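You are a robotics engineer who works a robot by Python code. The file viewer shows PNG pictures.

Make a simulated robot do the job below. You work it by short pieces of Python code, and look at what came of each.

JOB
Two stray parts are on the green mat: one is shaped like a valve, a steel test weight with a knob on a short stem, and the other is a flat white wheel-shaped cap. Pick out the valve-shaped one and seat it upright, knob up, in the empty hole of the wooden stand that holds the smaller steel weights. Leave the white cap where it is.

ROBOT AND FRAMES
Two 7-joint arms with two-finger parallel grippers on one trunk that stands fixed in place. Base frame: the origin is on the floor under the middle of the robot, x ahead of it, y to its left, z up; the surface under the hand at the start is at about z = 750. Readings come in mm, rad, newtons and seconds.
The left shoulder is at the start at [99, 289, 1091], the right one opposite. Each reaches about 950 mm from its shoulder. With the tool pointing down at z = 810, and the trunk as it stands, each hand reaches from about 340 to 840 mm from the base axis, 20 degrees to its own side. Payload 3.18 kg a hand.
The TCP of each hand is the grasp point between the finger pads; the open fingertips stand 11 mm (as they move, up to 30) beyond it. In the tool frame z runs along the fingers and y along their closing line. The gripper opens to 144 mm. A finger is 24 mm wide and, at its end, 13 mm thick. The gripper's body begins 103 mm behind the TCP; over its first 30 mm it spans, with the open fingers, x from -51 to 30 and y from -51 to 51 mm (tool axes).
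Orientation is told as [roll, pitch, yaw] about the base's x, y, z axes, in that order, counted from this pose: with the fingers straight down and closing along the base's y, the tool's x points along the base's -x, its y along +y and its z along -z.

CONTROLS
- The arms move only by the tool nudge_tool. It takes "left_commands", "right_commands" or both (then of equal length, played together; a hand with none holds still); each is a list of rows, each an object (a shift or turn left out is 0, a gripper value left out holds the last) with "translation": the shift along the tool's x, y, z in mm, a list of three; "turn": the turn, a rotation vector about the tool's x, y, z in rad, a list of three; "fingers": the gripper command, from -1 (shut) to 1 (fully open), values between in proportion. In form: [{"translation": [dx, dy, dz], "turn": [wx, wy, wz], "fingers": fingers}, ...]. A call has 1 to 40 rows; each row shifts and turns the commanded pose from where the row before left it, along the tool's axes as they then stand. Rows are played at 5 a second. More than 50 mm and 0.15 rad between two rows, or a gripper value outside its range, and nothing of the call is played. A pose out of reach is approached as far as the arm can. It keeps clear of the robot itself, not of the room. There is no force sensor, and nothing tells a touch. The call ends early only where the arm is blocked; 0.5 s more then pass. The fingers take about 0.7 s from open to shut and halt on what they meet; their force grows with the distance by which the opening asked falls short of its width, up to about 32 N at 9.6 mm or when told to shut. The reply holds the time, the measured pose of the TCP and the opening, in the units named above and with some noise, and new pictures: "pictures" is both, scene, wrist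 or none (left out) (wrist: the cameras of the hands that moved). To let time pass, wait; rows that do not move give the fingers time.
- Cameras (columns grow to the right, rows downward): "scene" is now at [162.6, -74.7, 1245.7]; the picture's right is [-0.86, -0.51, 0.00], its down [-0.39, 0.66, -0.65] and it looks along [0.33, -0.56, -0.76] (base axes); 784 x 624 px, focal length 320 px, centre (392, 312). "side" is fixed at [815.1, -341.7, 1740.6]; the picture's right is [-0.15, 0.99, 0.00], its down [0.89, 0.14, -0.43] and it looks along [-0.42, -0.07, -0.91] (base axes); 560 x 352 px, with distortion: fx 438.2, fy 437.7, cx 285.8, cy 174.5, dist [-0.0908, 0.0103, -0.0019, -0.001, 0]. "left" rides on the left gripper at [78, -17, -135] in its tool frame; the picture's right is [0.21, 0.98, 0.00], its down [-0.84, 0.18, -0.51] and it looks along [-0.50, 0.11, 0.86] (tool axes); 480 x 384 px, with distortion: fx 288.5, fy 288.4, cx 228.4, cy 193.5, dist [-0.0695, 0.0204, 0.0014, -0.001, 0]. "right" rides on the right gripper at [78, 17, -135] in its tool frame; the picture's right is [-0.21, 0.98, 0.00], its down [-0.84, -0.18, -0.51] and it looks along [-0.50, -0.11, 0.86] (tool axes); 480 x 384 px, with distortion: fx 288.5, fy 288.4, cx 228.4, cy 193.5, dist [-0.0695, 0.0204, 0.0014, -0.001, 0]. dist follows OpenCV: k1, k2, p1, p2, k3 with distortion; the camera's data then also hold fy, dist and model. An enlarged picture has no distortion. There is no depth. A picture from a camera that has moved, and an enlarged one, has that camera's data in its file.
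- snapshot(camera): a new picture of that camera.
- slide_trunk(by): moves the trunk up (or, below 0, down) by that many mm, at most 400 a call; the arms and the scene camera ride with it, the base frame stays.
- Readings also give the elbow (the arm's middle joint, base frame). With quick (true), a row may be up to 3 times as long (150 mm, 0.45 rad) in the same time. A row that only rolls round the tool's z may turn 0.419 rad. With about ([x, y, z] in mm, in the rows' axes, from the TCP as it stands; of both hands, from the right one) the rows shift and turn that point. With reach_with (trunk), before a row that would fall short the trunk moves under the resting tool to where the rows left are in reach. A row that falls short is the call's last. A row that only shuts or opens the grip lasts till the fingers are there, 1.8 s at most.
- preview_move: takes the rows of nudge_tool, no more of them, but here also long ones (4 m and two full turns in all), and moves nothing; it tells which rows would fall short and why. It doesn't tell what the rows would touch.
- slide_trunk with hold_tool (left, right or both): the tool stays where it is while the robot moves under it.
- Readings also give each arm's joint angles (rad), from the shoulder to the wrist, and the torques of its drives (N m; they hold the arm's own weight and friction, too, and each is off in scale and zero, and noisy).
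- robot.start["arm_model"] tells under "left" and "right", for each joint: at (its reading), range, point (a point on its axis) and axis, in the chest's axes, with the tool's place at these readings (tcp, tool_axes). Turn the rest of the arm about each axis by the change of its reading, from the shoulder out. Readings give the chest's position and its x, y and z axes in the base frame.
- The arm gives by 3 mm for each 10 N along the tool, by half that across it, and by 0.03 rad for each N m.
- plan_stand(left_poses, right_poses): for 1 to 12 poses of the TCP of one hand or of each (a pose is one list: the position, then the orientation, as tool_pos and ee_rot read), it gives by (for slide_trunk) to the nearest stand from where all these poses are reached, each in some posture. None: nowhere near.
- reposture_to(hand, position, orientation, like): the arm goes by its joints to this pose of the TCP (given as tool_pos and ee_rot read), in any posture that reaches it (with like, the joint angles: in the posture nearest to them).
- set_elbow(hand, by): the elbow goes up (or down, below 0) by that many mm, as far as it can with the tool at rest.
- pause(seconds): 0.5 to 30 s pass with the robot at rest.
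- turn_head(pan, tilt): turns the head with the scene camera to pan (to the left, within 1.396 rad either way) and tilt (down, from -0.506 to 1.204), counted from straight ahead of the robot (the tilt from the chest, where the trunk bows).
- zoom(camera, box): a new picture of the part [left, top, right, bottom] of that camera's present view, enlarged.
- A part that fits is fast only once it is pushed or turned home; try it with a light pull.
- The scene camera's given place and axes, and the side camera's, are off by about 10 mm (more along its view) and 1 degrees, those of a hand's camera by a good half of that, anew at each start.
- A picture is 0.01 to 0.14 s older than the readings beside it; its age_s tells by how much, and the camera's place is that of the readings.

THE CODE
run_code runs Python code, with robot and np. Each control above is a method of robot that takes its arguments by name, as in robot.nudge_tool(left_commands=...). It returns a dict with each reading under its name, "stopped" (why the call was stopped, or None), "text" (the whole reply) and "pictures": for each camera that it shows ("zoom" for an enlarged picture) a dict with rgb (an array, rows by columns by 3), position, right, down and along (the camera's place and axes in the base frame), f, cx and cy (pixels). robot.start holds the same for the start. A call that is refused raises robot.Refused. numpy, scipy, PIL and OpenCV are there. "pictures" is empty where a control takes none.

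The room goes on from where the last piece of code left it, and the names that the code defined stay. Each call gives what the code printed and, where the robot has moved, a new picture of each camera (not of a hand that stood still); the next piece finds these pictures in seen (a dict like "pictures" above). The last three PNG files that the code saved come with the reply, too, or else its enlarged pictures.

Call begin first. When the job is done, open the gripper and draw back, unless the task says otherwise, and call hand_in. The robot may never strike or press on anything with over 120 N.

Request:
begin()

```text
The code runs in /workdir/runs/start0.
time: 0.0
left_tool_pos: [493.9, -29.4, 1036.5]
left_ee_rot: [0.001, 0.0, 0.0]
left_gripper_width: 144.2
left_joint angles: [2.318, 0.113, -1.627, 1.552, -1.693, 1.932, -2.339]
left_joint torques: [18.43, 6.49, 10.25, -4.89, -0.04, -0.23, -0.1]
left_elbow: [417.4, 296.9, 1266.4]
right_tool_pos: [376.7, -430.2, 1015.7]
right_ee_rot: [-0.001, 0.0, 0.0]
right_gripper_width: 143.7
right_joint angles: [0.463, 2.445, -0.122, 2.258, 2.779, -1.419, 0.771]
right_joint torques: [5.66, 9.9, 6.41, -5.09, -0.02, -0.03, -0.05]
right_elbow: [69.2, -524.8, 1369.3]
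trunk travel left (down, up): [-175.0, 194.0]
chest position: [80.1, 0.3, 1096.5]
chest axes: [[0.9713, 0.0002, -0.2378], [-0.0002, 1.0, 0.0], [0.2378, 0.0001, 0.9713]]
head pan, tilt: [-1.033, 0.867]
at 0 s; pictures: scene, right, left, side
```

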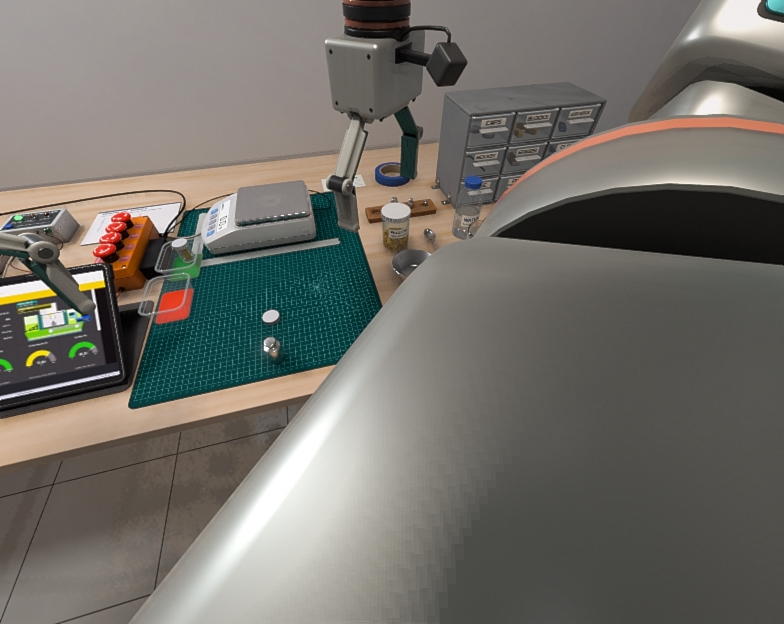

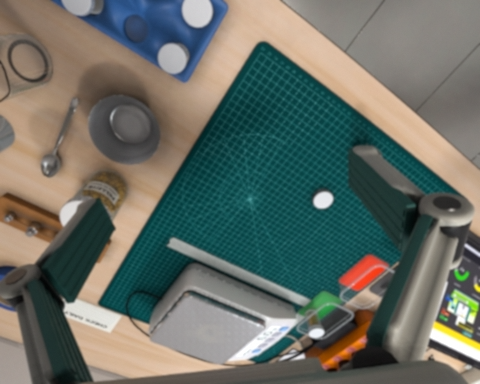

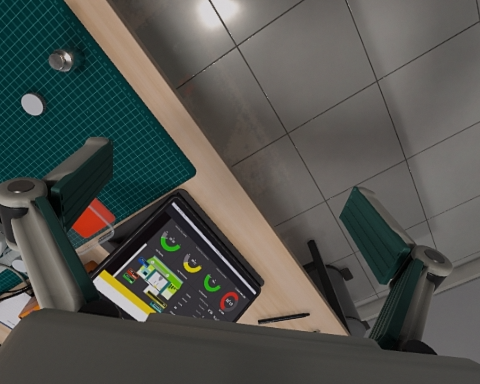

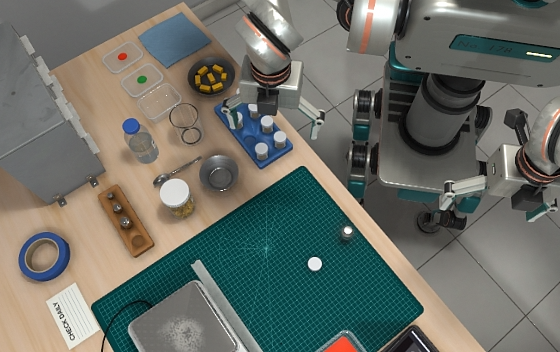

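```python
from PIL import Image
import cv2
print(robot.start.keys())
for k,v in robot.start['pictures'].items():
    print(k,{a:b for a,b in v.items() if a!='rgb'})
print(robot.start['arm_model'])
a=robot.zoom(camera='side',box=[85,170,185,270])
b=robot.zoom(camera='side',box=[295,205,375,285])
c=robot.zoom(camera='scene',box=[350,175,460,265])
for i,z in enumerate([a,b,c]):
    p=z['pictures']['zoom']; print({a:b for a,b in p.items() if a!='rgb'}, p['rgb'].shape)
```

```text
dict_keys(['stopped', 'text', 'time', 'left_tool_pos', 'left_ee_rot', 'left_gripper_width', 'left_joint angles', 'left_joint torques', 'left_elbow', 'right_tool_pos', 'right_ee_rot', 'right_gripper_width', 'right_joint angles', 'right_joint torques', 'right_elbow', 'trunk travel left (down, up)', 'chest position', 'chest axes', 'head pan, tilt', 'pictures', 'arm_model'])
scene {'position': array([ 162.6,  -74.7, 1245.7]), 'right': array([-0.8589, -0.5121,  0.    ]), 'down': array([-0.3907,  0.6554, -0.6464]), 'along': array([ 0.331 , -0.5552, -0.763 ]), 'f': 320.0, 'cx': 392.0, 'cy': 312.0, 'age_s': 0.043}
right {'position': array([ 298.5, -413.6, 1151.2]), 'right': array([2.084e-01, 9.780e-01, 6.000e-04]), 'down': array([ 0.843 , -0.1799,  0.507 ]), 'along': array([ 0.496 , -0.1052, -0.862 ]), 'f': 288.5, 'cx': 228.4, 'cy': 193.5, 'fy': 288.4, 'dist': array([-0.0695,  0.0204,  0.0014, -0.001 ,  0.    ]), 'model': 'radial', 'age_s': 0.031}
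left {'position': array([ 416.1,  -46.6, 1169.4]), 'right': array([-2.082e-01,  9.781e-01,  9.000e-04]), 'down': array([0.8426, 0.1789, 0.5079]), 'along': array([ 0.4966,  0.1066, -0.8614]), 'f': 288.5, 'cx': 228.4, 'cy': 193.5, 'fy': 288.4, 'dist': array([-0.0695,  0.0204,  0.0014, -0.001 ,  0.    ]), 'model': 'radial', 'age_s': 0.038}
side {'position': array([ 815.1, -341.7, 1740.6]), 'right': array([-0.1536,  0.9881,  0.    ]), 'down': array([ 0.8942,  0.139 , -0.4255]), 'along': array([-0.4204, -0.0654, -0.905 ]), 'f': 438.2, 'cx': 285.8, 'cy': 174.5, 'fy': 437.7, 'dist': array([-0.0908,  0.0103, -0.0019, -0.001 ,  0.    ]), 'model': 'radial', 'age_s': 0.022}
{'left': {'at': [2.31797, 0.11275, -1.627, 1.5523, -1.69367, 1.93138, -2.33874], 'range': [[-1.15192, 2.96706], [-0.40143, 2.56563], [-2.56563, 2.56563], [0.03491, 2.51327], [-2.86234, 2.86234], [-2.86234, 2.86234], [-3.00197, 3.00197]], 'point': [[20.0, 215.6, 0.0], [20.0, 288.6, 0.0], [99.6, 300.9, 73.7], [289.1, 298.5, 246.9], [326.3, 196.2, 273.1], [356.9, -30.0, 284.0], [370.0, -30.0, 230.5]], 'axis': [[0.0, -1.0, 0.0], [-0.6795, 0.0, 0.7337], [-0.729, -0.1126, -0.6752], [0.6738, 0.0558, -0.7368], [-0.1341, 0.9898, -0.0476], [0.486, 0.6016, 0.634], [-0.2378, -0.0001, 0.9713]], 'slides': [False, False, False, False, False, False, False], 'tcp': [416.6, -29.9, 40.2], 'tool_axes': [[-0.9713, -0.0002, -0.2378], [-0.0002, 1.0, 0.0], [0.2378, 0.0001, -0.9713]]}, 'right': {'at': [0.46286, 2.44538, -0.1227, 2.25793, 2.77769, -1.41825, 0.77196], 'range': [[-1.15192, 2.96706], [-0.40143, 2.56563], [-2.56563, 2.56563], [0.03491, 2.51327], [-2.86234, 2.86234], [-2.86234, 2.86234], [-3.00197, 3.00197]], 'point': [[20.0, -215.6, 0.0], [20.0, -288.6, 0.0], [-17.4, -358.6, 75.0], [-75.8, -525.0, 261.6], [34.3, -506.4, 269.7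], [247.0, -430.0, 236.1], [260.1, -430.0, 182.7]], 'axis': [[0.0, -1.0, 0.0], [-0.8948, 0.0, -0.4466], [-0.3426, -0.6413, 0.6865], [-0.1748, 0.7615, 0.6242], [0.9309, 0.3342, -0.1471], [0.7059, -0.6202, -0.3422], [0.2377, -0.0001, -0.9713]], 'slides': [False, False, False, False, False, False, False], 'tcp': [306.6, -430.1, -7.7], 'tool_axes': [[-0.9713, -0.0006, -0.2377], [-0.0005, 1.0, -0.0002], [0.2377, -0.0001, -0.9713]]}}
{'position': array([ 815.1, -341.7, 1740.6]), 'right': array([-0.1536,  0.9881,  0.    ]), 'down': array([ 0.8942,  0.139 , -0.4255]), 'along': array([-0.4204, -0.0654, -0.905 ]), 'f': 1493.9, 'cx': 802.7, 'cy': 15.2, 'age_s': 0.022} (350, 560, 3)
{'position': array([ 815.1, -341.7, 1740.6]), 'right': array([-0.1536,  0.9881,  0.    ]), 'down': array([ 0.8942,  0.139 , -0.4255]), 'along': array([-0.4204, -0.0654, -0.905 ]), 'f': 1883.2, 'cx': 66.2, 'cy': -131.4, 'age_s': 0.022} (350, 560, 3)
{'position': array([ 162.6,  -74.7, 1245.7]), 'right': array([-0.8589, -0.5121,  0.    ]), 'down': array([-0.3907,  0.6554, -0.6464]), 'along': array([ 0.331 , -0.5552, -0.763 ]), 'f': 2218.7, 'cx': 301.9, 'cy': 949.9, 'age_s': 0.043} (624, 784, 3)
at 0 s; pictures: 002_zoom.png, 003_zoom.png, 004_zoom.png
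```

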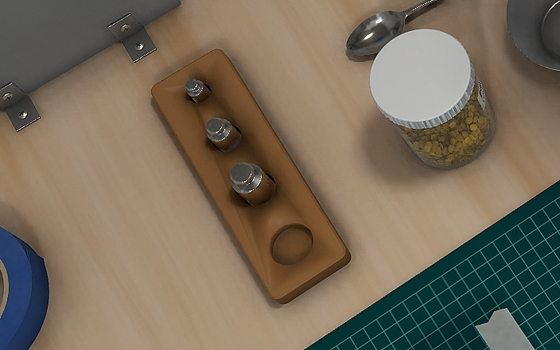

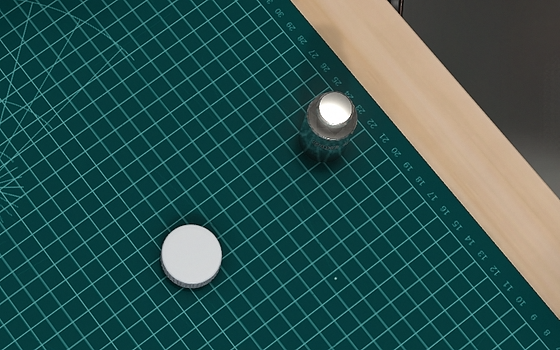

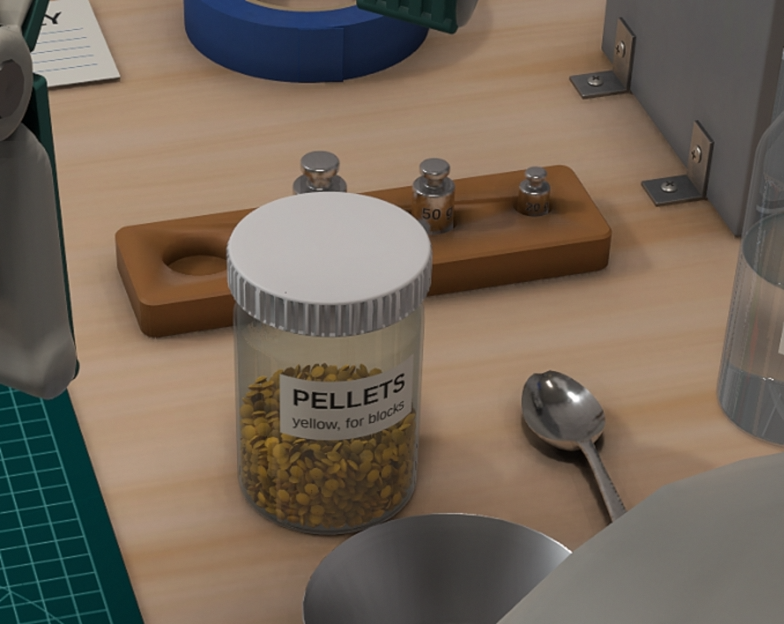

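```python
from scipy.spatial.transform import Rotation as Rot
def ray(p,u,v):
    fy=p.get('fy',p['f'])
    if 'dist' in p:
        K=np.array([[p['f'],0,p['cx']],[0,fy,p['cy']],[0,0,1]])
        x,y=cv2.undistortPoints(np.array([[[u,v]]],float),K,np.array(p['dist'],float))[0,0]
    else:
        x=(u-p['cx'])/p['f'];y=(v-p['cy'])/fy
    d=x*np.array(p['right'])+y*np.array(p['down'])+np.array(p['along'])
    return np.array(p['position'],float),d/np.linalg.norm(d)
def onz(p,u,v,z):
    o,d=ray(p,u,v); return o+d*(z-o[2])/d[2]
def tri(rs):
    A=np.zeros((3,3));b=np.zeros(3)
    for o,d in rs:
        M=np.eye(3)-np.outer(d,d);A+=M;b+=M@o
    x=np.linalg.solve(A,b)
    return x,[np.linalg.norm(np.cross(x-o,d)) for o,d in rs]
def proj(p,X):
    X=np.atleast_2d(X)-np.array(p['position'])
    c=np.stack([X@np.array(p['right']),X@np.array(p['down']),X@np.array(p['along'])],1)
    K=np.array([[p['f'],0,p['cx']],[0,p.get('fy',p['f']),p['cy']],[0,0,1]])
    return cv2.projectPoints(c,np.zeros(3),np.zeros(3),K,np.array(p.get('dist',np.zeros(5)),float))[0][:,0]
za,zb,zc=[z['pictures']['zoom'] for z in (a,b,c)]
S=robot.start['pictures']
print('hole',tri([ray(za,292,243),ray(zc,200,258)]))
print('100g knob',tri([ray(za,242,173),ray(zc,320,159)]))
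print('50g knob',tri([ray(za,216,126),ray(zc,435,165)]))
print('20g knob',tri([ray(za,193,86),ray(zc,535,172)]))
print('jar',tri([ray(za,421,76),ray(zc,329,247)]))
print('weight knob',tri([ray(zb,335,108),ray(S['scene'],270,341),ray(S['left'],57,61)]))
print('cap',tri([ray(zb,191,254),ray(S['scene'],270.5,316),ray(S['left'],32,104),ray(S['right'],323,200)]))
z=robot.zoom(camera='scene',box=[240,300,305,375])
z2=robot.zoom(camera='left',box=[10,30,110,130])
```

```text
hole (array([ 586.46441935, -720.89410647,  760.37258965]), [np.float64(7.934655628220599), np.float64(7.934655628220459)])
100g knob (array([ 553.19799455, -755.21247645,  795.0649698 ]), [np.float64(7.086894431283155), np.float64(7.0868944312831195)])
50g knob (array([ 520.65515596, -787.79335502,  785.7453324 ]), [np.float64(6.649747428675692), np.float64(6.64974742867578)])
20g knob (array([ 491.52409778, -817.77749289,  776.32411036]), [np.float64(6.459814127795401), np.float64(6.459814127795428)])
jar (array([ 483.53700972, -641.12011227,  840.5573616 ]), [np.float64(6.399944648661425), np.float64(6.39994464866136)])
weight knob (array([ 494.3241595 , -242.90081369,  800.08911882]), [np.float64(7.451106057585741), np.float64(7.7919689544178565), np.float64(3.9921400244858996)])
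cap (array([ 572.07363939, -308.46539709,  752.10837301]), [np.float64(5.995703562120291), np.float64(11.171602450637518), np.float64(4.460400644083796), np.float64(4.618594924509179)])
at 0 s; pictures: 005_zoom.png, 006_zoom.png
```

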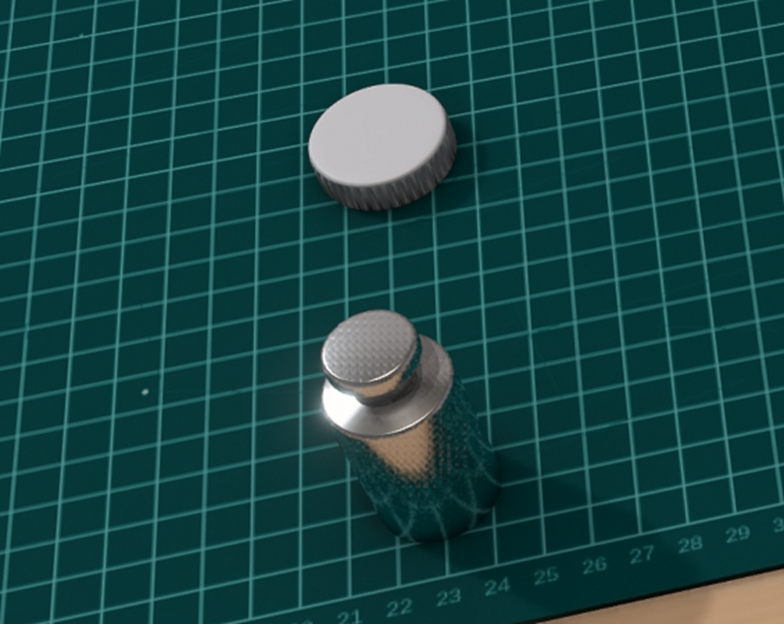

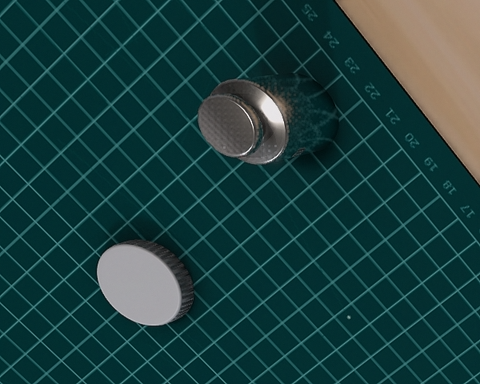

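```python
R0=np.diag([-1.,1,-1])
def Rof(rpy): return Rot.from_euler('xyz',rpy).as_matrix()@R0
st=dict(robot.start)
def upd(r):
    global st
    for k,v in r.items():
        if k not in('pictures','text'): st[k]=v
    return r
def pose(h='right'): return np.array(st[h+'_tool_pos'],float),Rof(st[h+'_ee_rot'])
def rows_to(p0,Ra,p1,Rb,step=30,astep=0.12,fingers=None):
    rv=Rot.from_matrix(Ra.T@Rb).as_rotvec()
    n=int(max(1,np.ceil(np.linalg.norm(p1-p0)/step),np.ceil(np.linalg.norm(rv)/astep)))
    rows=[];R=Ra.copy()
    for i in range(n):
        r={'translation':(R.T@(p1-p0)/n).tolist(),'turn':(rv/n).tolist()}
        if fingers is not None: r['fingers']=fingers
        rows.append(r);R=R@Rot.from_rotvec(rv/n).as_matrix()
    return rows
def show(r,h='right'):
    print('t',r['time'],'pos',r[h+'_tool_pos'],'rot',r[h+'_ee_rot'],'w',r[h+'_gripper_width'],'stop',r['stopped'],'q',r[h+'_joint angles'],'elbow',r[h+'_elbow'])
def go(p,rpy,h='right',step=30,astep=0.12,fingers=None,pictures='wrist',verbose=True):
    p0,Ra=pose(h)
    rows=rows_to(p0,Ra,np.array(p,float),Rof(rpy),step,astep,fingers)
    kw={h+'_commands':rows}
    if pictures: kw['pictures']=pictures
    r=upd(robot.nudge_tool(**kw))
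    if verbose: show(r,h)
    return r
def prev(ps,h='right'):
    p0,Ra=pose(h);rows=[]
    for p,rpy in ps:
        rows+=rows_to(p0,Ra,np.array(p,float),Rof(rpy),100,0.4);p0=np.array(p,float);Ra=Rof(rpy)
    print(robot.preview_move(**{h+'_commands':rows})['text'])
q=np.pi/4
prev([([494,-243,900],[0,0,q]),([494,-243,785],[0,0,q]),([494,-243,920],[0,0,q]),([586,-721,920],[0,0,q]),([586,-721,790],[0,0,q])])
prev([([586,-721,980],[0,0,q]),([586,-721,850],[0,0,q])])
prev([([586,-721,980],[0,0,-q]),([586,-721,850],[0,0,-q])])
prev([([586,-721,980],[0,0,-3*q]),([586,-721,850],[0,0,-3*q])])
print(robot.plan_stand(right_poses=[[494,-243,785,0,0,q],[586,-721,790,0,0,q],[586,-721,920,0,0,q]])['text'])
```

```text
every row is in reach
every row is in reach
every row is in reach
every row is in reach
by: -100.0
at 0 s; pictures: scene, side
```

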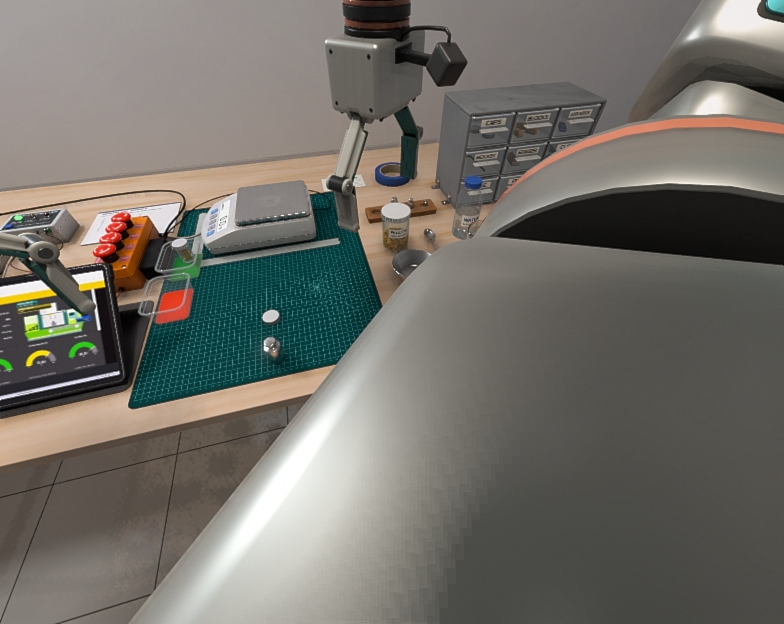

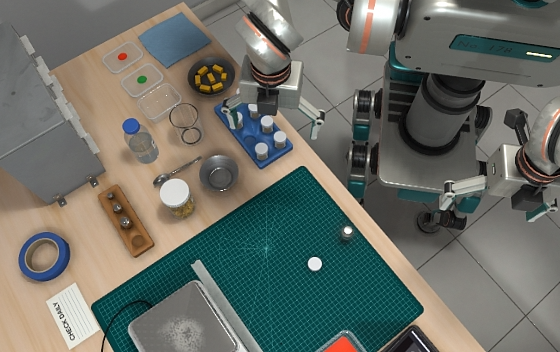

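```python
print('cab base corners',onz(S['side'],104,171,750),onz(S['side'],47,204,750),onz(S['scene'],453,207,750),onz(S['scene'],437,187,750))
print('bottle cap',tri([ray(S['side'],131,126),ray(S['scene'],473,181)]))
print('cab top',tri([ray(S['side'],68,115),ray(S['scene'],470,115)]))
views=[]
def keep(r,name,cam='right'):
    p=dict(r['pictures'][cam]);p['tcp']=np.array(st[cam+'_tool_pos'],float);p['rpy']=np.array(st[cam+'_ee_rot'],float);p['name']=name
    views.append(p);return p
r=go([600,-690,1000],[0,0,q],pictures='both')
keep(r,'h0')
```

```text
cab base corners [ 416.64704111 -871.71633065  750.        ] [ 526.92127768 -986.85567765  750.        ] [ 428.46456492 -855.61167788  750.        ] [ 514.91537647 -932.32381213  750.        ]
bottle cap (array([ 357.40340651, -768.84969336,  887.57293589]), [np.float64(5.673697340225466), np.float64(5.673697340225483)])
cab top (array([ 413.68508481, -851.07848418,  992.7051484 ]), [np.float64(10.8670166720407), np.float64(10.867016672040496)])
t 3.1 pos [600.9, -689.5, 1000.0] rot [0.003, 0.001, 0.788] w 144.0 stop None q [-0.579, 2.217, 0.548, 0.857, 2.763, -1.934, -0.452] elbow [289.8, -568.9, 1227.5]
at 3 s; pictures: scene, right, side
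```

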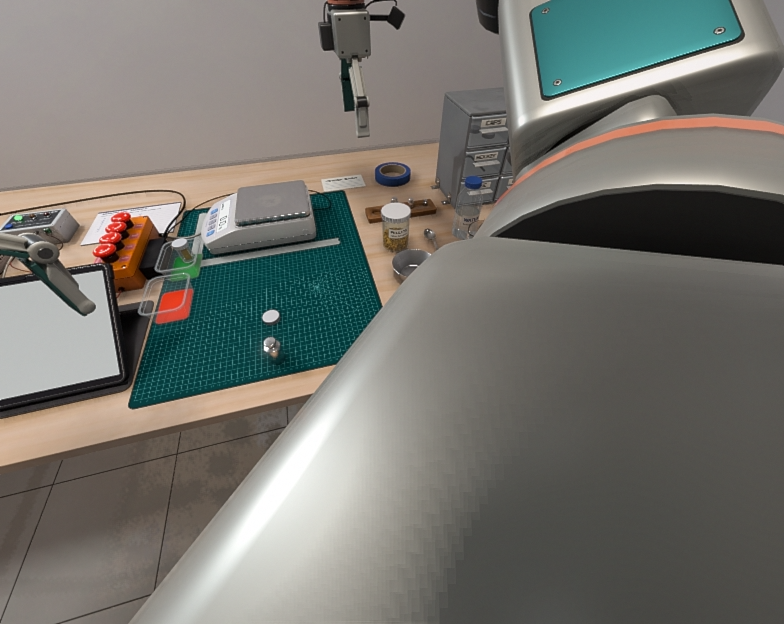

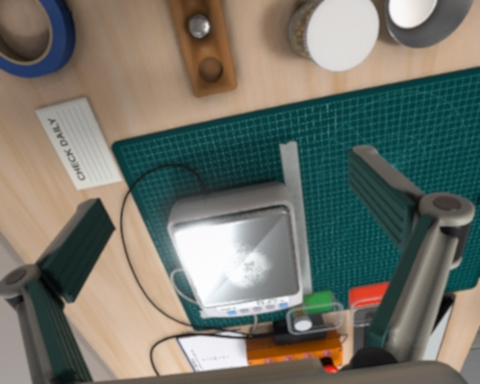

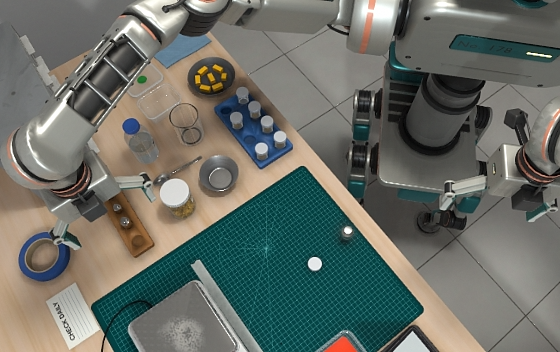

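```python
def zoomat(X,half,name,cam='right',save=True):
    p=robot.snapshot(camera=cam)['pictures'][cam]
    u,v=proj(p,X)[0]
    H,W=p['rgb'].shape[:2]
    hw=half*W/H
    u=np.clip(u,hw,W-hw);v=np.clip(v,half,H-half)
    r=robot.zoom(camera=cam,box=[int(u-hw),int(v-half),int(u+hw),int(v+half)])
    upd(r)
    z=dict(r['pictures']['zoom']);z['tcp']=np.array(st['right_tool_pos'],float);z['rpy']=np.array(st['right_ee_rot'],float);z['name']=name;z['cam']=cam
    Z[name]=z
    return z
Z={}
print(onz(views[0],211,69,768))
Hh=onz(views[0],211,69,768)
z=zoomat(Hh,40,'h0')
print({k:v for k,v in z.items() if k!='rgb'})
r=go([590,-720,900],[0,0,q],fingers=0.0);keep(r,'h1')
z=zoomat(Hh,45,'h1')
print({k:v for k,v in z.items() if k!='rgb'})
```

```text
[ 579.80660737 -726.31720273  768.        ]
{'position': array([ 533.4, -734.4, 1134.4]), 'right': array([-0.5488,  0.8359,  0.0052]), 'down': array([0.7225, 0.4712, 0.5058]), 'along': array([ 0.4204,  0.2813, -0.8626]), 'f': 1319.1, 'cx': 325.8, 'cy': 773.3, 'age_s': 0.052, 'tcp': array([ 600.9, -689.5, 1000. ]), 'rpy': array([0.003, 0.001, 0.788]), 'name': 'h0', 'cam': 'right'}
t 4.6 pos [587.9, -720.0, 899.4] rot [0.002, 0.0, 0.782] w 71.4 stop None q [-0.785, 2.082, 0.702, 0.911, 2.545, -1.747, -0.536] elbow [276.4, -596.8, 1177.1]
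{'position': array([ 521.9, -764.6, 1035.2]), 'right': array([-0.5412,  0.8409,  0.0011]), 'down': array([0.7251, 0.4659, 0.5071]), 'along': array([ 0.4258,  0.2753, -0.8619]), 'f': 1200.4, 'cx': 238.9, 'cy': 540.2, 'age_s': 0.039, 'tcp': array([ 587.9, -720. ,  899.4]), 'rpy': array([0.002, 0.   , 0.782]), 'name': 'h1', 'cam': 'right'}
at 5 s; pictures: scene, right, side, 016_zoom.png, 019_zoom.png
```

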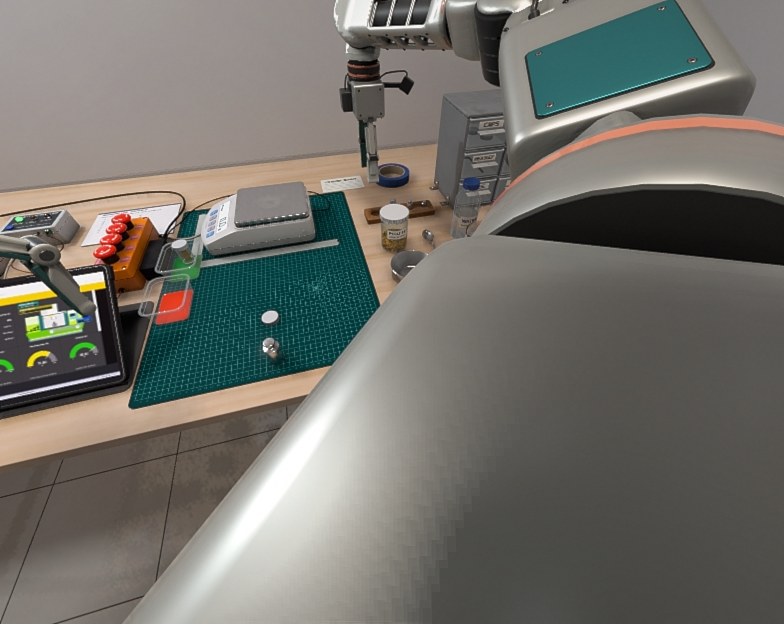

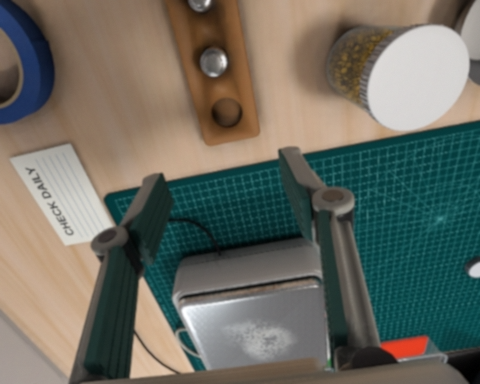

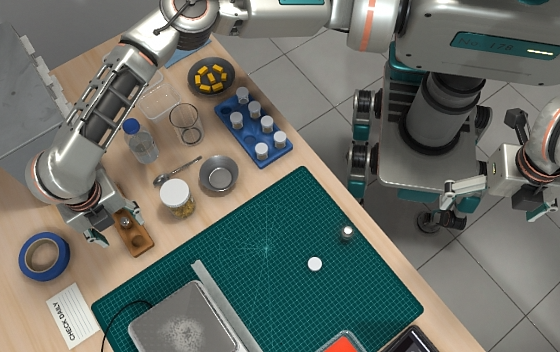

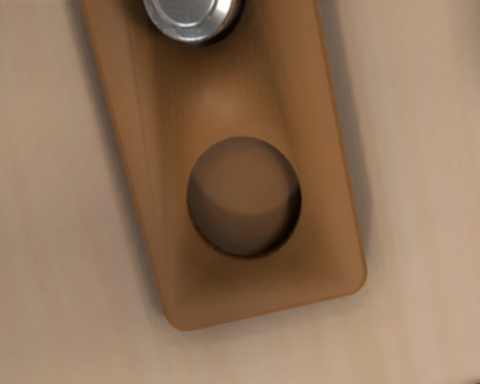

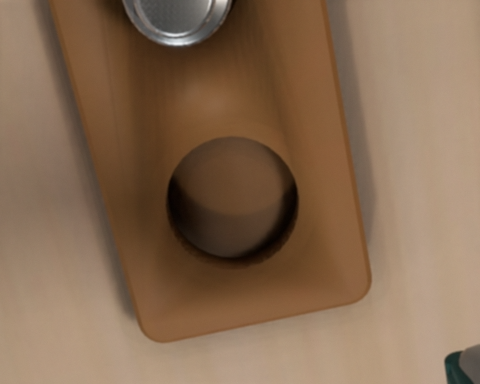

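```python
Hh=np.array([581,-724,768.])
for nm,p,yw in [('h2',[581,-724,900],-q/2),('h3',[581,-724,900],-2*q),('h4',[581,-724,900],-3*q)]:
    prev([(p,[0,0,yw])])
    r=go(p,[0,0,yw]);robot.pause(seconds=0.5)
    z=zoomat(Hh,45,nm)
    keep(upd(robot.snapshot(camera='right')),nm)
```

```text
every row is in reach
t 7.2 pos [582.5, -723.3, 900.6] rot [-0.004, -0.005, -0.388] w 71.4 stop None q [-0.661, 2.11, 0.482, 0.948, 2.625, -1.663, 0.576] elbow [275.1, -593.6, 1194.2]
every row is in reach
t 10.3 pos [579.6, -724.9, 899.7] rot [0.001, -0.002, -1.573] w 71.4 stop None q [-0.557, 2.119, 0.391, 0.974, 2.663, -1.658, 1.745] elbow [270.6, -592.8, 1194.6]
every row is in reach
t 12.8 pos [580.4, -723.4, 899.7] rot [-0.003, 0.003, -2.357] w 71.4 stop None q [-0.578, 2.136, 0.368, 0.956, 2.698, -1.646, 2.51] elbow [276.7, -591.6, 1200.1]
at 13 s; pictures: scene, right, side, 025_zoom.png, 031_zoom.png, 037_zoom.png
```

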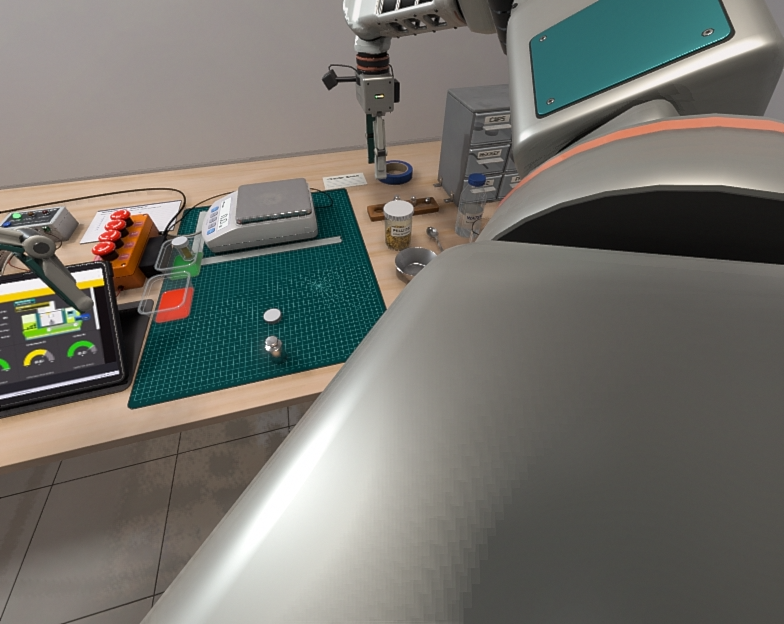

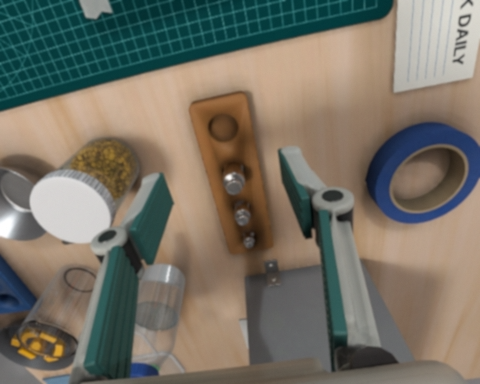

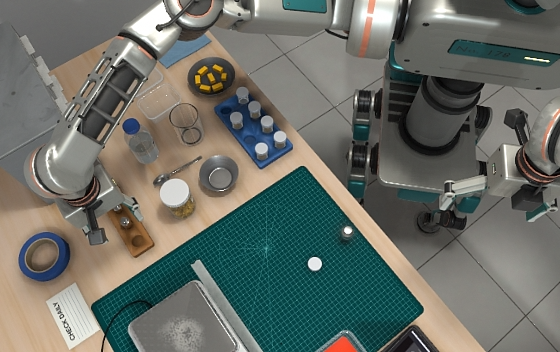

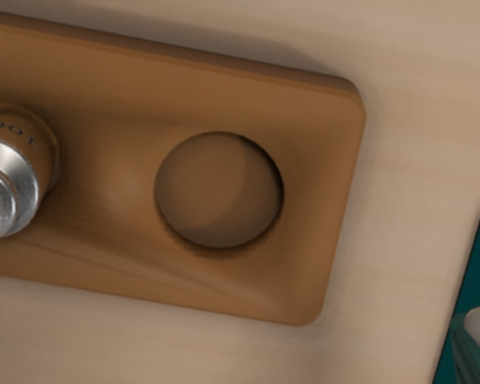

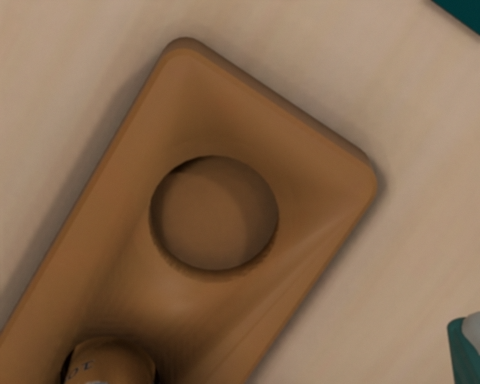

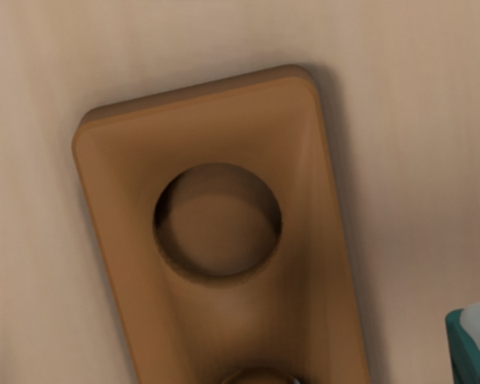

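```python
r=go([581,-724,900],[0,0,q],astep=0.14);robot.pause(seconds=0.5)
z=zoomat(Hh,45,'h5');keep(upd(robot.snapshot(camera='right')),'h5')
r=go([581,-724,850],[0,0,q],fingers=-0.2);robot.pause(seconds=0.5)
z=zoomat(Hh,45,'h6');keep(upd(robot.snapshot(camera='right')),'h6')
for k in Z: print(k,Z[k]['tcp'],Z[k]['rpy'],Z[k]['position'],Z[k]['f'],Z[k]['cx'],Z[k]['cy'])
print(st['chest position'],st['chest axes'])
```

```text
t 14.9 pos [581.1, -724.9, 899.2] rot [0.003, 0.006, -2.976] w 71.4 stop None q [-0.522, 2.217, 0.15, 0.972, 2.833, -1.538, 3.028] elbow [280.1, -578.2, 1220.4]
t 16.1 pos [581.3, -725.9, 898.4] rot [0.0, 0.013, -2.986] w 57.8 stop None q [-0.508, 2.231, 0.108, 0.977, 2.864, -1.513, 3.009] elbow [283.5, -573.5, 1220.7]
h0 [ 600.9 -689.5 1000. ] [0.003 0.001 0.788] [ 533.4 -734.4 1134.4] 1319.1 325.8 773.3
h1 [ 587.9 -720.   899.4] [0.002 0.    0.782] [ 521.9 -764.6 1035.2] 1200.4 238.9 540.2
h2 [ 582.5 -723.3  900.6] [-0.004 -0.005 -0.388] [ 515.9 -678.4 1035.7] 1205.1 243.5 503.1
h3 [ 579.6 -724.9  899.7] [ 1.000e-03 -2.000e-03 -1.573e+00] [ 597.1 -648.2 1035. ] 1203.9 241.2 507.1
h4 [ 580.4 -723.4  899.7] [-0.003  0.003 -2.357] [ 647.  -682.  1035.8] 1205.1 239.2 498.9
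h5 [ 581.1 -724.9  899.2] [ 0.003  0.006 -2.976] [ 660.2 -729.2 1035.3] 1207.5 254.1 490.9
h6 [ 581.3 -725.9  898.4] [ 0.     0.013 -2.986] [ 658.6 -731.  1035.4] 1207.5 249.7 486.7
[84.8, -0.5, 1089.0] [[0.9646, 0.0, -0.2636], [0.0, 1.0, 0.0], [0.2636, 0.0, 0.9646]]
at 17 s; pictures: scene, right, side, 043_zoom.png, 048_zoom.png
```

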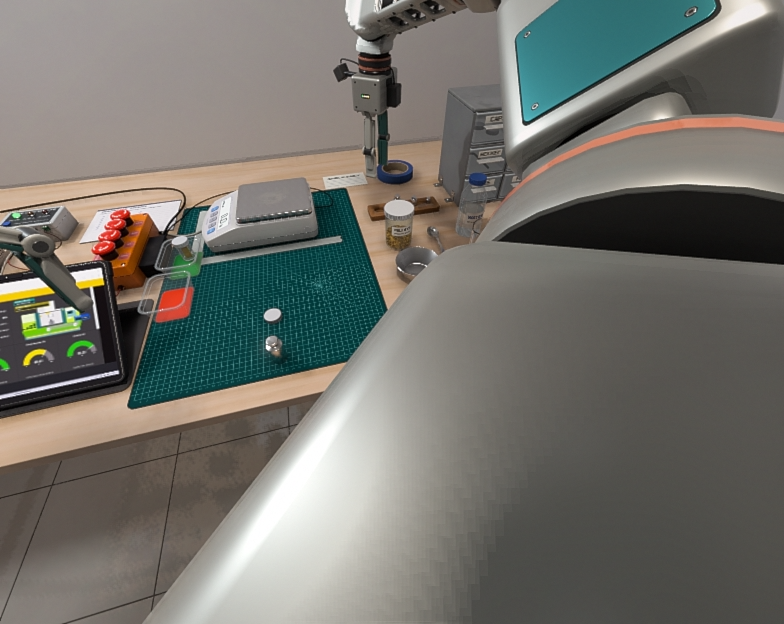

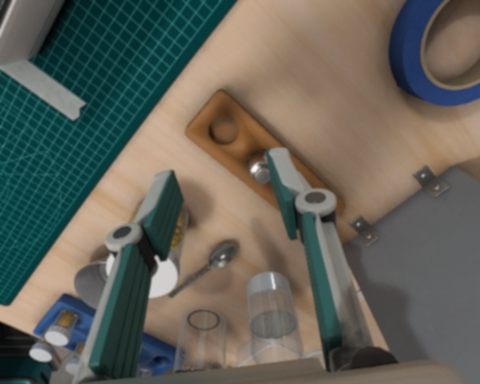

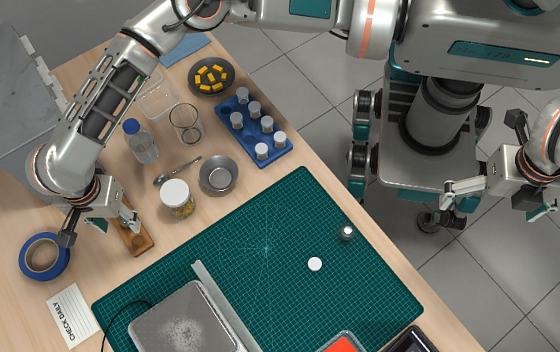

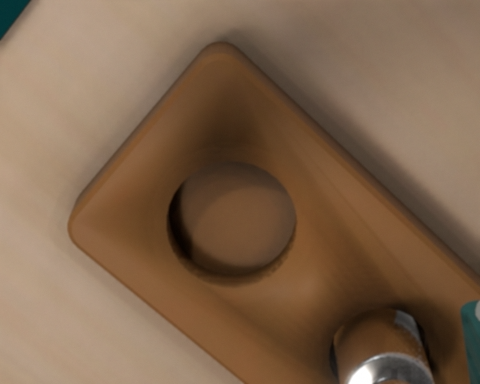

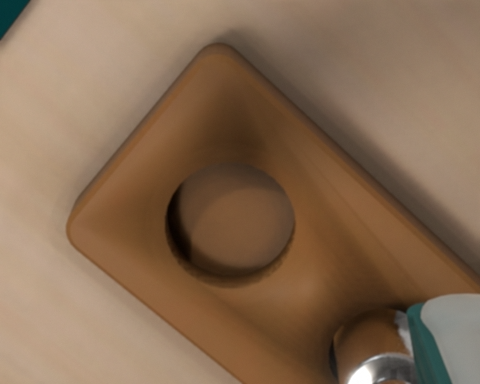

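```python
r=go([581,-724,900],[0,0,-1.2],astep=0.14,pictures=None)
r=go([581,-724,900],[0,0,q],astep=0.14);robot.pause(seconds=0.5)
z=zoomat(Hh,45,'h7');keep(upd(robot.snapshot(camera='right')),'h7')
if abs(st['right_ee_rot'][2]-q)<0.05:
    r=go([581,-724,850],[0,0,q]);robot.pause(seconds=0.5)
    z=zoomat(Hh,45,'h8');keep(upd(robot.snapshot(camera='right')),'h8')
```

```text
t 19.8 pos [580.9, -724.7, 899.3] rot [-0.008, 0.0, -1.195] w 57.8 stop None q [-0.672, 2.063, 0.62, 0.956, 2.555, -1.752, 1.449] elbow [266.3, -597.5, 1176.6]
t 23.5 pos [579.5, -724.3, 898.9] rot [-0.004, -0.004, 0.784] w 57.8 stop None q [-0.731, 1.981, 0.883, 0.993, 2.44, -1.874, -0.429] elbow [258.3, -614.4, 1146.8]
t 25.0 pos [581.0, -723.6, 850.7] rot [0.002, 0.002, 0.781] w 57.8 stop None q [-0.894, 1.995, 0.878, 0.974, 2.405, -1.712, -0.513] elbow [266.6, -609.5, 1140.1]
at 25 s; pictures: scene, right, side, 055_zoom.png, 060_zoom.png
```

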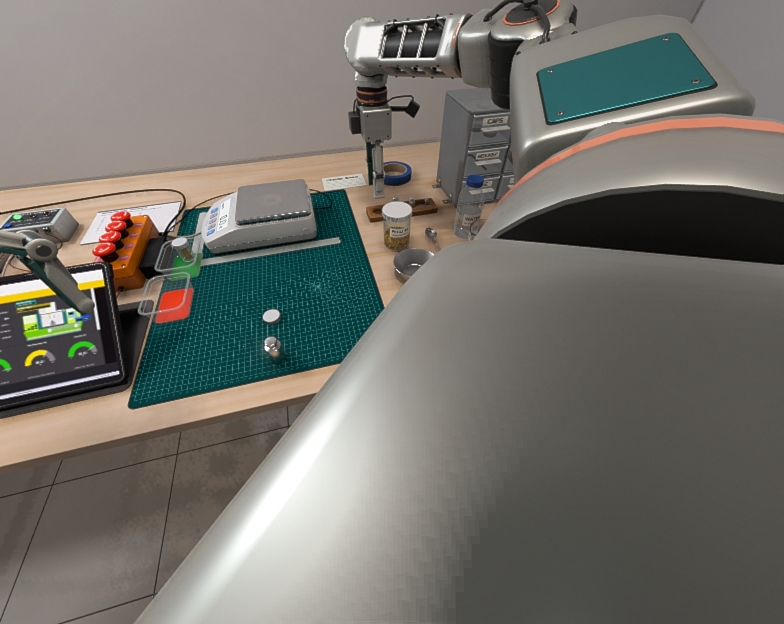

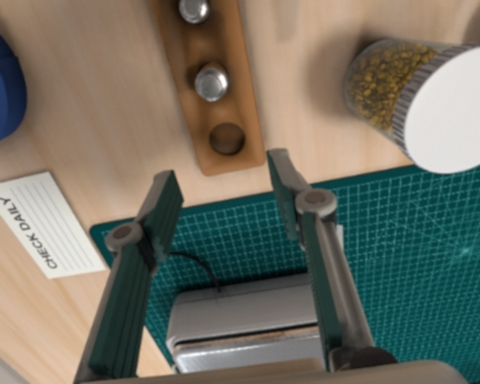

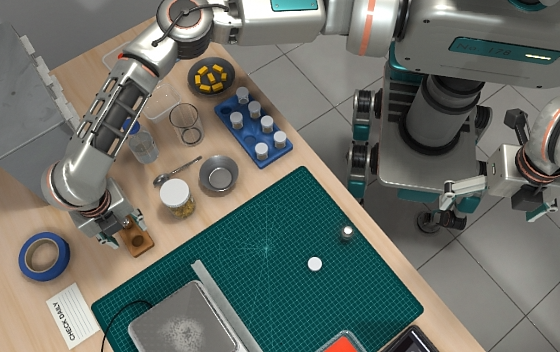

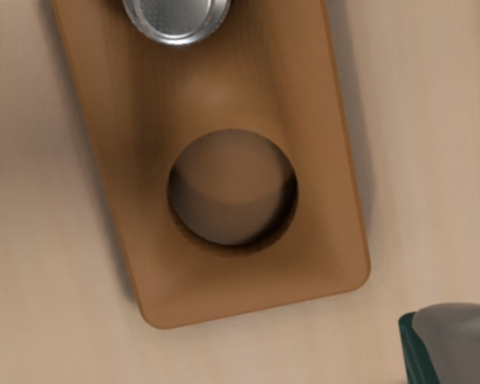

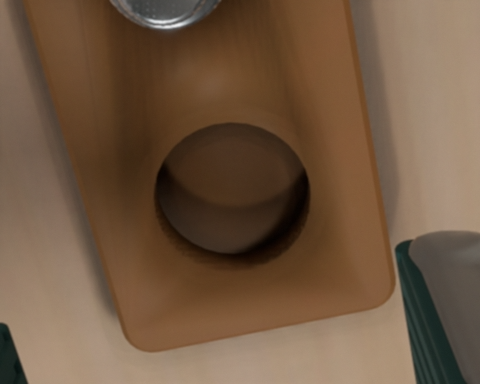

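```python
from scipy.optimize import least_squares
from scipy import ndimage as ndi
guess={'h0':(244,198,57,62),'h1':(233,202,66,66),'h2':(219,194.5,66,64),'h3':(214,218,65,63),'h4':(218,225,65,62),'h5':(231.5,223,65,62),'h6':(230,224.5,65,62),'h7':(233,191.5,66,64),'h8':(232.5,195.5,78,73)}
def edgepts(img,cx,cy,a,b,w=4,n=120):
    g=ndi.gaussian_filter(img.astype(float),(1,1,0))
    pts=[]
    for t in np.linspace(0,2*np.pi,n,endpoint=False):
        s=np.arange(-w,w+.01,.25)
        xs=cx+(a+s)*np.cos(t);ys=cy+(b+s)*np.sin(t)
        pr=np.stack([ndi.map_coordinates(g[...,c],[ys,xs],order=1) for c in range(3)],1)
        gr=np.gradient(np.log(pr[:,0]+5))
        i=np.argmax(gr)
        if 0<i<len(s)-1: pts.append((xs[i],ys[i]))
    return np.array(pts)
def fitell(pts,x0):
    def res(x):
        d=pts-x[:2];c,s=np.cos(x[4]),np.sin(x[4])
        u=d[:,0]*c+d[:,1]*s;v=-d[:,0]*s+d[:,1]*c
        return (np.hypot(u/x[2],v/x[3])-1)*x[2]
    return least_squares(res,list(x0)+[0.],loss='cauchy',f_scale=0.7).x
tiles=[];E={}
for k,g in guess.items():
    pts=edgepts(Z[k]['rgb'],*g);e=fitell(pts,g);E[k]=(e,pts)
    print(k,e.round(2))
    im=np.clip(Z[k]['rgb'].astype(float)*1.7,0,255).astype(np.uint8)
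    x0,y0=int(g[0]-90),int(g[1]-90)
    t=cv2.resize(im[y0:y0+180,x0:x0+180],None,fx=2,fy=2,interpolation=cv2.INTER_CUBIC)
    for a_ in np.linspace(0,2*np.pi,40):
        u,v=e[2]*np.cos(a_),e[3]*np.sin(a_);c_,s_=np.cos(e[4]),np.sin(e[4])
        cv2.circle(t,(int(round((e[0]+u*c_-v*s_-x0)*2+.5)),int(round((e[1]+u*s_+v*c_-y0)*2+.5))),1,(0,255,0),-1)
    tiles.append(t)
Image.fromarray(np.vstack([np.hstack(tiles[i:i+3]) for i in (0,3,6)])).save('rims.png')
```

```text
h0 [ 2.4315e+02  1.9673e+02  5.6670e+01  6.0690e+01 -1.9000e-01]
h1 [232.06 201.8   65.2   65.92  -0.6 ]
h2 [218.23 194.61  64.94  63.34   0.51]
h3 [2.1353e+02 2.1809e+02 6.4670e+01 6.2940e+01 9.0000e-02]
h4 [ 2.1704e+02  2.2469e+02  6.3470e+01  6.2610e+01 -4.0000e-02]
h5 [2.3141e+02 2.2315e+02 6.4190e+01 6.2440e+01 2.0000e-02]
h6 [ 2.2973e+02  2.2435e+02  6.4280e+01  6.2730e+01 -1.0000e-02]
h7 [232.14 192.16  65.09  63.72   0.24]
h8 [2.3189e+02 1.9586e+02 7.7520e+01 7.3370e+01 3.0000e-02]
at 25 s; pictures: rims.png
```

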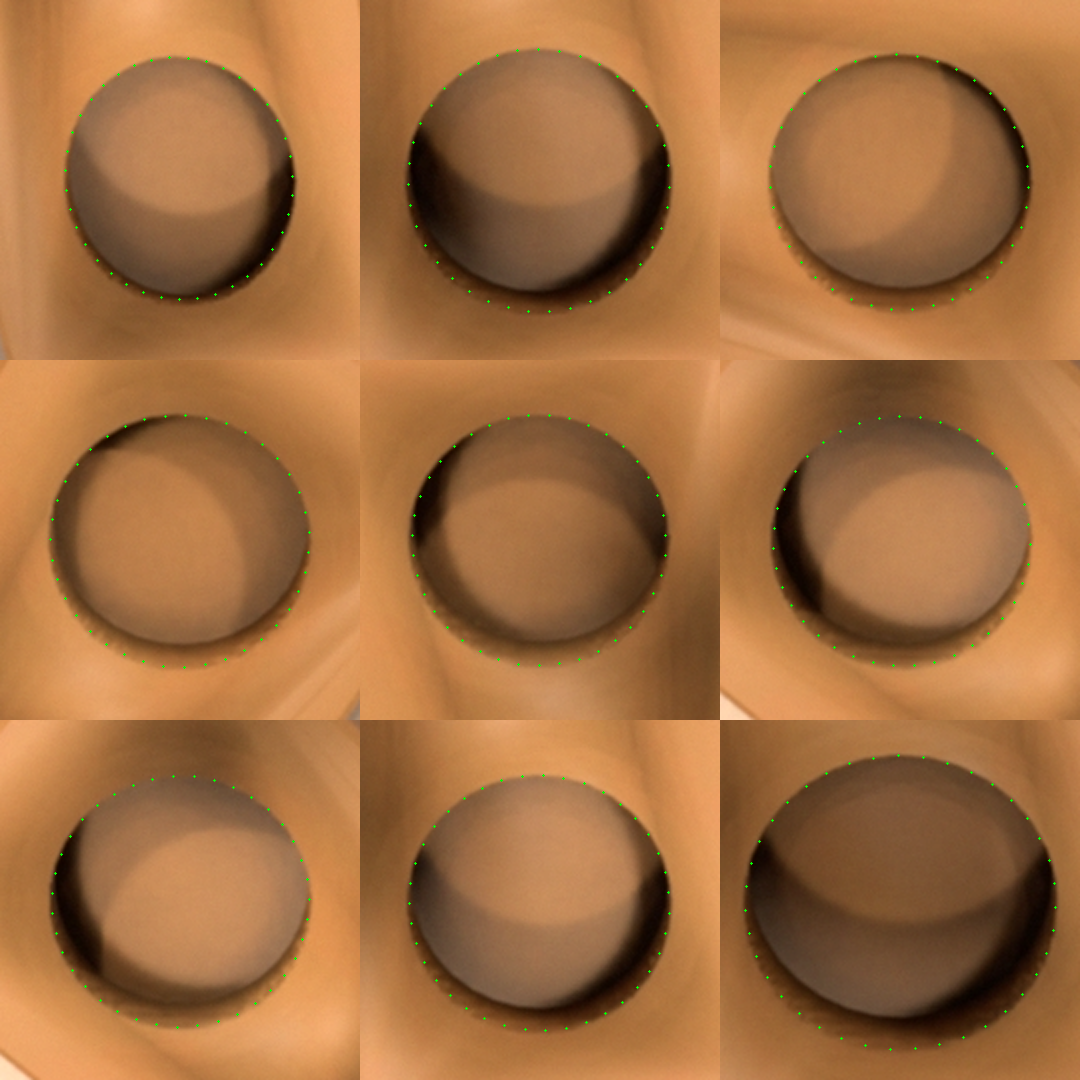

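```python
np.set_printoptions(suppress=True,precision=3)
def corr(p,d):
    R=np.stack([p['right'],p['down'],p['along']],1).astype(float)
    U,_,Vt=np.linalg.svd(R);R=U@Vt
    R2=R@Rot.from_rotvec(d[3:6]).as_matrix()
    o=dict(p);o['position']=np.array(p['position'])+R@d[:3];o['right'],o['down'],o['along']=R2.T
    return o
def ellpts(e,n=12):
    a_=np.linspace(0,2*np.pi,n,endpoint=False);u,v=e[2]*np.cos(a_),e[3]*np.sin(a_);c_,s_=np.cos(e[4]),np.sin(e[4])
    return np.stack([e[0]+u*c_-v*s_,e[1]+u*s_+v*c_],1)
def circ_on(p,e,z):
    P=np.array([onz(p,u,v,z)[:2] for u,v in ellpts(e)])
    A=np.c_[2*P,np.ones(len(P))];s=np.linalg.lstsq(A,(P**2).sum(1),rcond=None)[0]
    return s[:2],np.sqrt(s[2]+s[:2]@s[:2])
def res(x):
    out=[]
    for k,(e,_) in E.items():
        c_,r_=circ_on(corr(Z[k],x[:6]),e,x[8])
        out+=list((c_-x[6:8])/0.6)+[(r_-x[9])/0.08]
    return np.r_[out,x[:3]/4,x[3:6]/0.008]
s=least_squares(res,[0,0,0,0,0,0,581,-724,768,15])
print(s.x,np.sqrt(np.diag(np.linalg.inv(s.jac.T@s.jac))));print(s.fun[:-6].reshape(-1,3)*[.6,.6,.08])
cal=s.x[:6];hole=s.x[6:9]
r=go([581,-724,950],[0,0,q],pictures=None)
r=go([494,-29+120,1036],[0,0,0],h='left',pictures=None)
r=go([494,-243,950],[0,0,q],pictures='both')
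```

```text
[   3.432   -1.734   -0.781   -0.002    0.      -0.002  577.434 -724.719
  772.935   14.239] [1.443 2.569 3.528 0.005 0.006 0.006 0.211 0.209 4.804 0.159]
[[-0.325  0.164  0.002]
 [ 0.301 -1.327 -0.014]
 [ 0.226  0.774 -0.03 ]
 [ 0.216 -0.437  0.015]
 [-0.465  0.514 -0.016]
 [ 0.204 -0.102  0.04 ]
 [-0.29  -0.065  0.086]
 [ 0.068  0.293 -0.007]
 [ 0.066  0.185 -0.077]]
t 26.9 pos [580.3, -725.0, 948.5] rot [-0.004, 0.0, 0.792] w 57.8 stop None q [-0.71, 2.042, 0.857, 0.908, 2.515, -1.963, -0.429] elbow [267.0, -602.8, 1178.8]
t 28.5 pos [494.3, 91.0, 1034.3] rot [-0.001, 0.0, 0.0] w 144.2 stop None q [2.374, 0.433, -1.672, 1.808, -1.681, 1.932, -2.414] elbow [394.0, 410.9, 1264.4]
t 32.6 pos [496.8, -241.4, 950.8] rot [-0.004, 0.002, 0.78] w 57.8 stop None q [-0.517, 2.412, 0.932, 2.058, 2.519, -1.539, 0.737] elbow [315.1, -511.7, 1280.0]
at 33 s; pictures: scene, right, left, side
```

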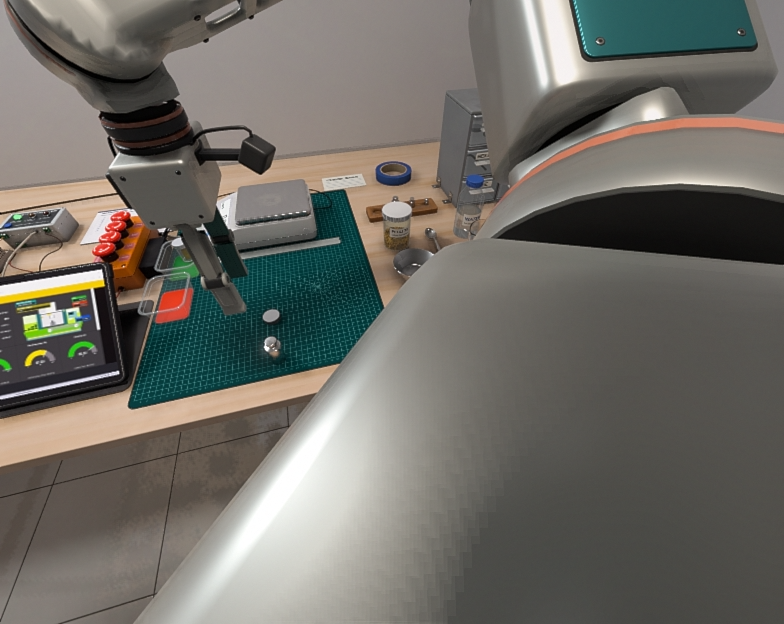

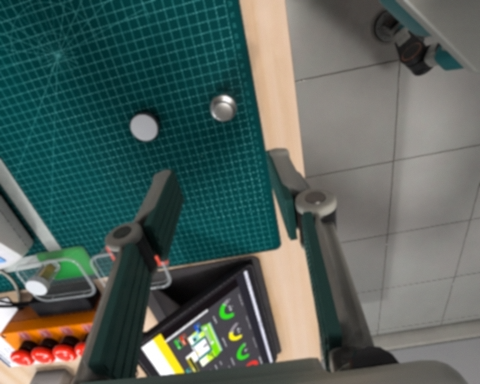

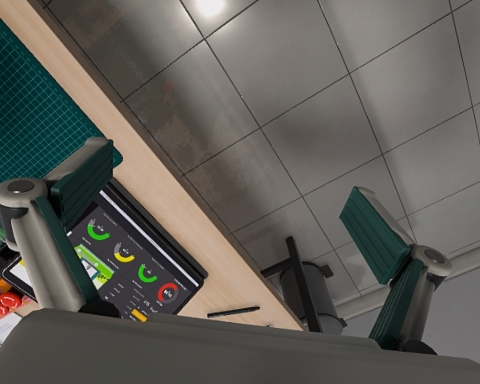

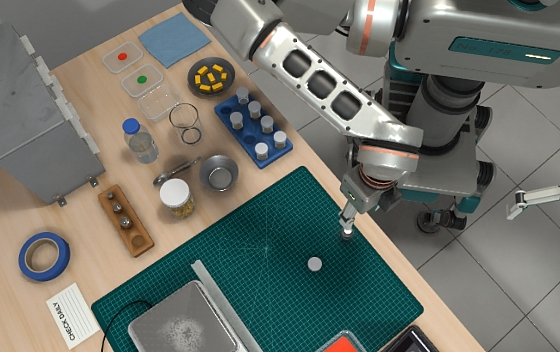

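```python
W0=onz(corr(seen['right'],cal),222,110,803);print(W0)
Wt=np.array([W0[0],W0[1],785])
robot.pause(seconds=0.5)
z=zoomat(Wt,45,'w0');keep(upd(robot.snapshot(camera='right')),'w0')
for nm,p,yw in [('w1',[W0[0],W0[1],870],q),('w2',[W0[0],W0[1],870],-q),('w3',[W0[0],W0[1],870],q+1.2)]:
    if nm=='w3': go(p,[0,0,q],pictures=None)
    r=go(p,[0,0,yw],pictures=None);robot.pause(seconds=0.5)
    z=zoomat(Wt,50,nm)
    keep(upd(robot.snapshot(camera='right')),nm)
Image.fromarray(np.vstack([np.hstack([Z['w0']['rgb'],Z['w1']['rgb']]),np.hstack([Z['w2']['rgb'],Z['w3']['rgb']])])).save('w.png')
```

```text
[ 493.195 -249.21   803.   ]
t 34.3 pos [492.0, -247.9, 872.8] rot [0.005, -0.001, 0.788] w 57.8 stop None q [-0.639, 2.379, 0.883, 2.131, 2.293, -1.393, 0.745] elbow [337.9, -524.1, 1240.9]
t 38.2 pos [492.9, -251.0, 868.8] rot [0.003, 0.0, -0.783] w 57.8 stop None q [-0.611, 2.417, 0.798, 2.128, 2.274, -1.304, 2.267] elbow [333.1, -513.4, 1261.4]
t 42.1 pos [492.9, -249.5, 871.3] rot [0.001, -0.004, 0.783] w 57.8 stop None q [-0.778, 2.297, 1.086, 2.142, 2.276, -1.573, 0.867] elbow [340.9, -542.1, 1196.1]
t 45.0 pos [494.7, -249.3, 868.9] rot [0.005, 0.0, 1.98] w 57.8 stop None q [-0.874, 2.281, 1.182, 2.129, 2.279, -1.656, -0.286] elbow [345.9, -541.6, 1177.4]
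at 46 s; pictures: scene, right, side, w.png
```

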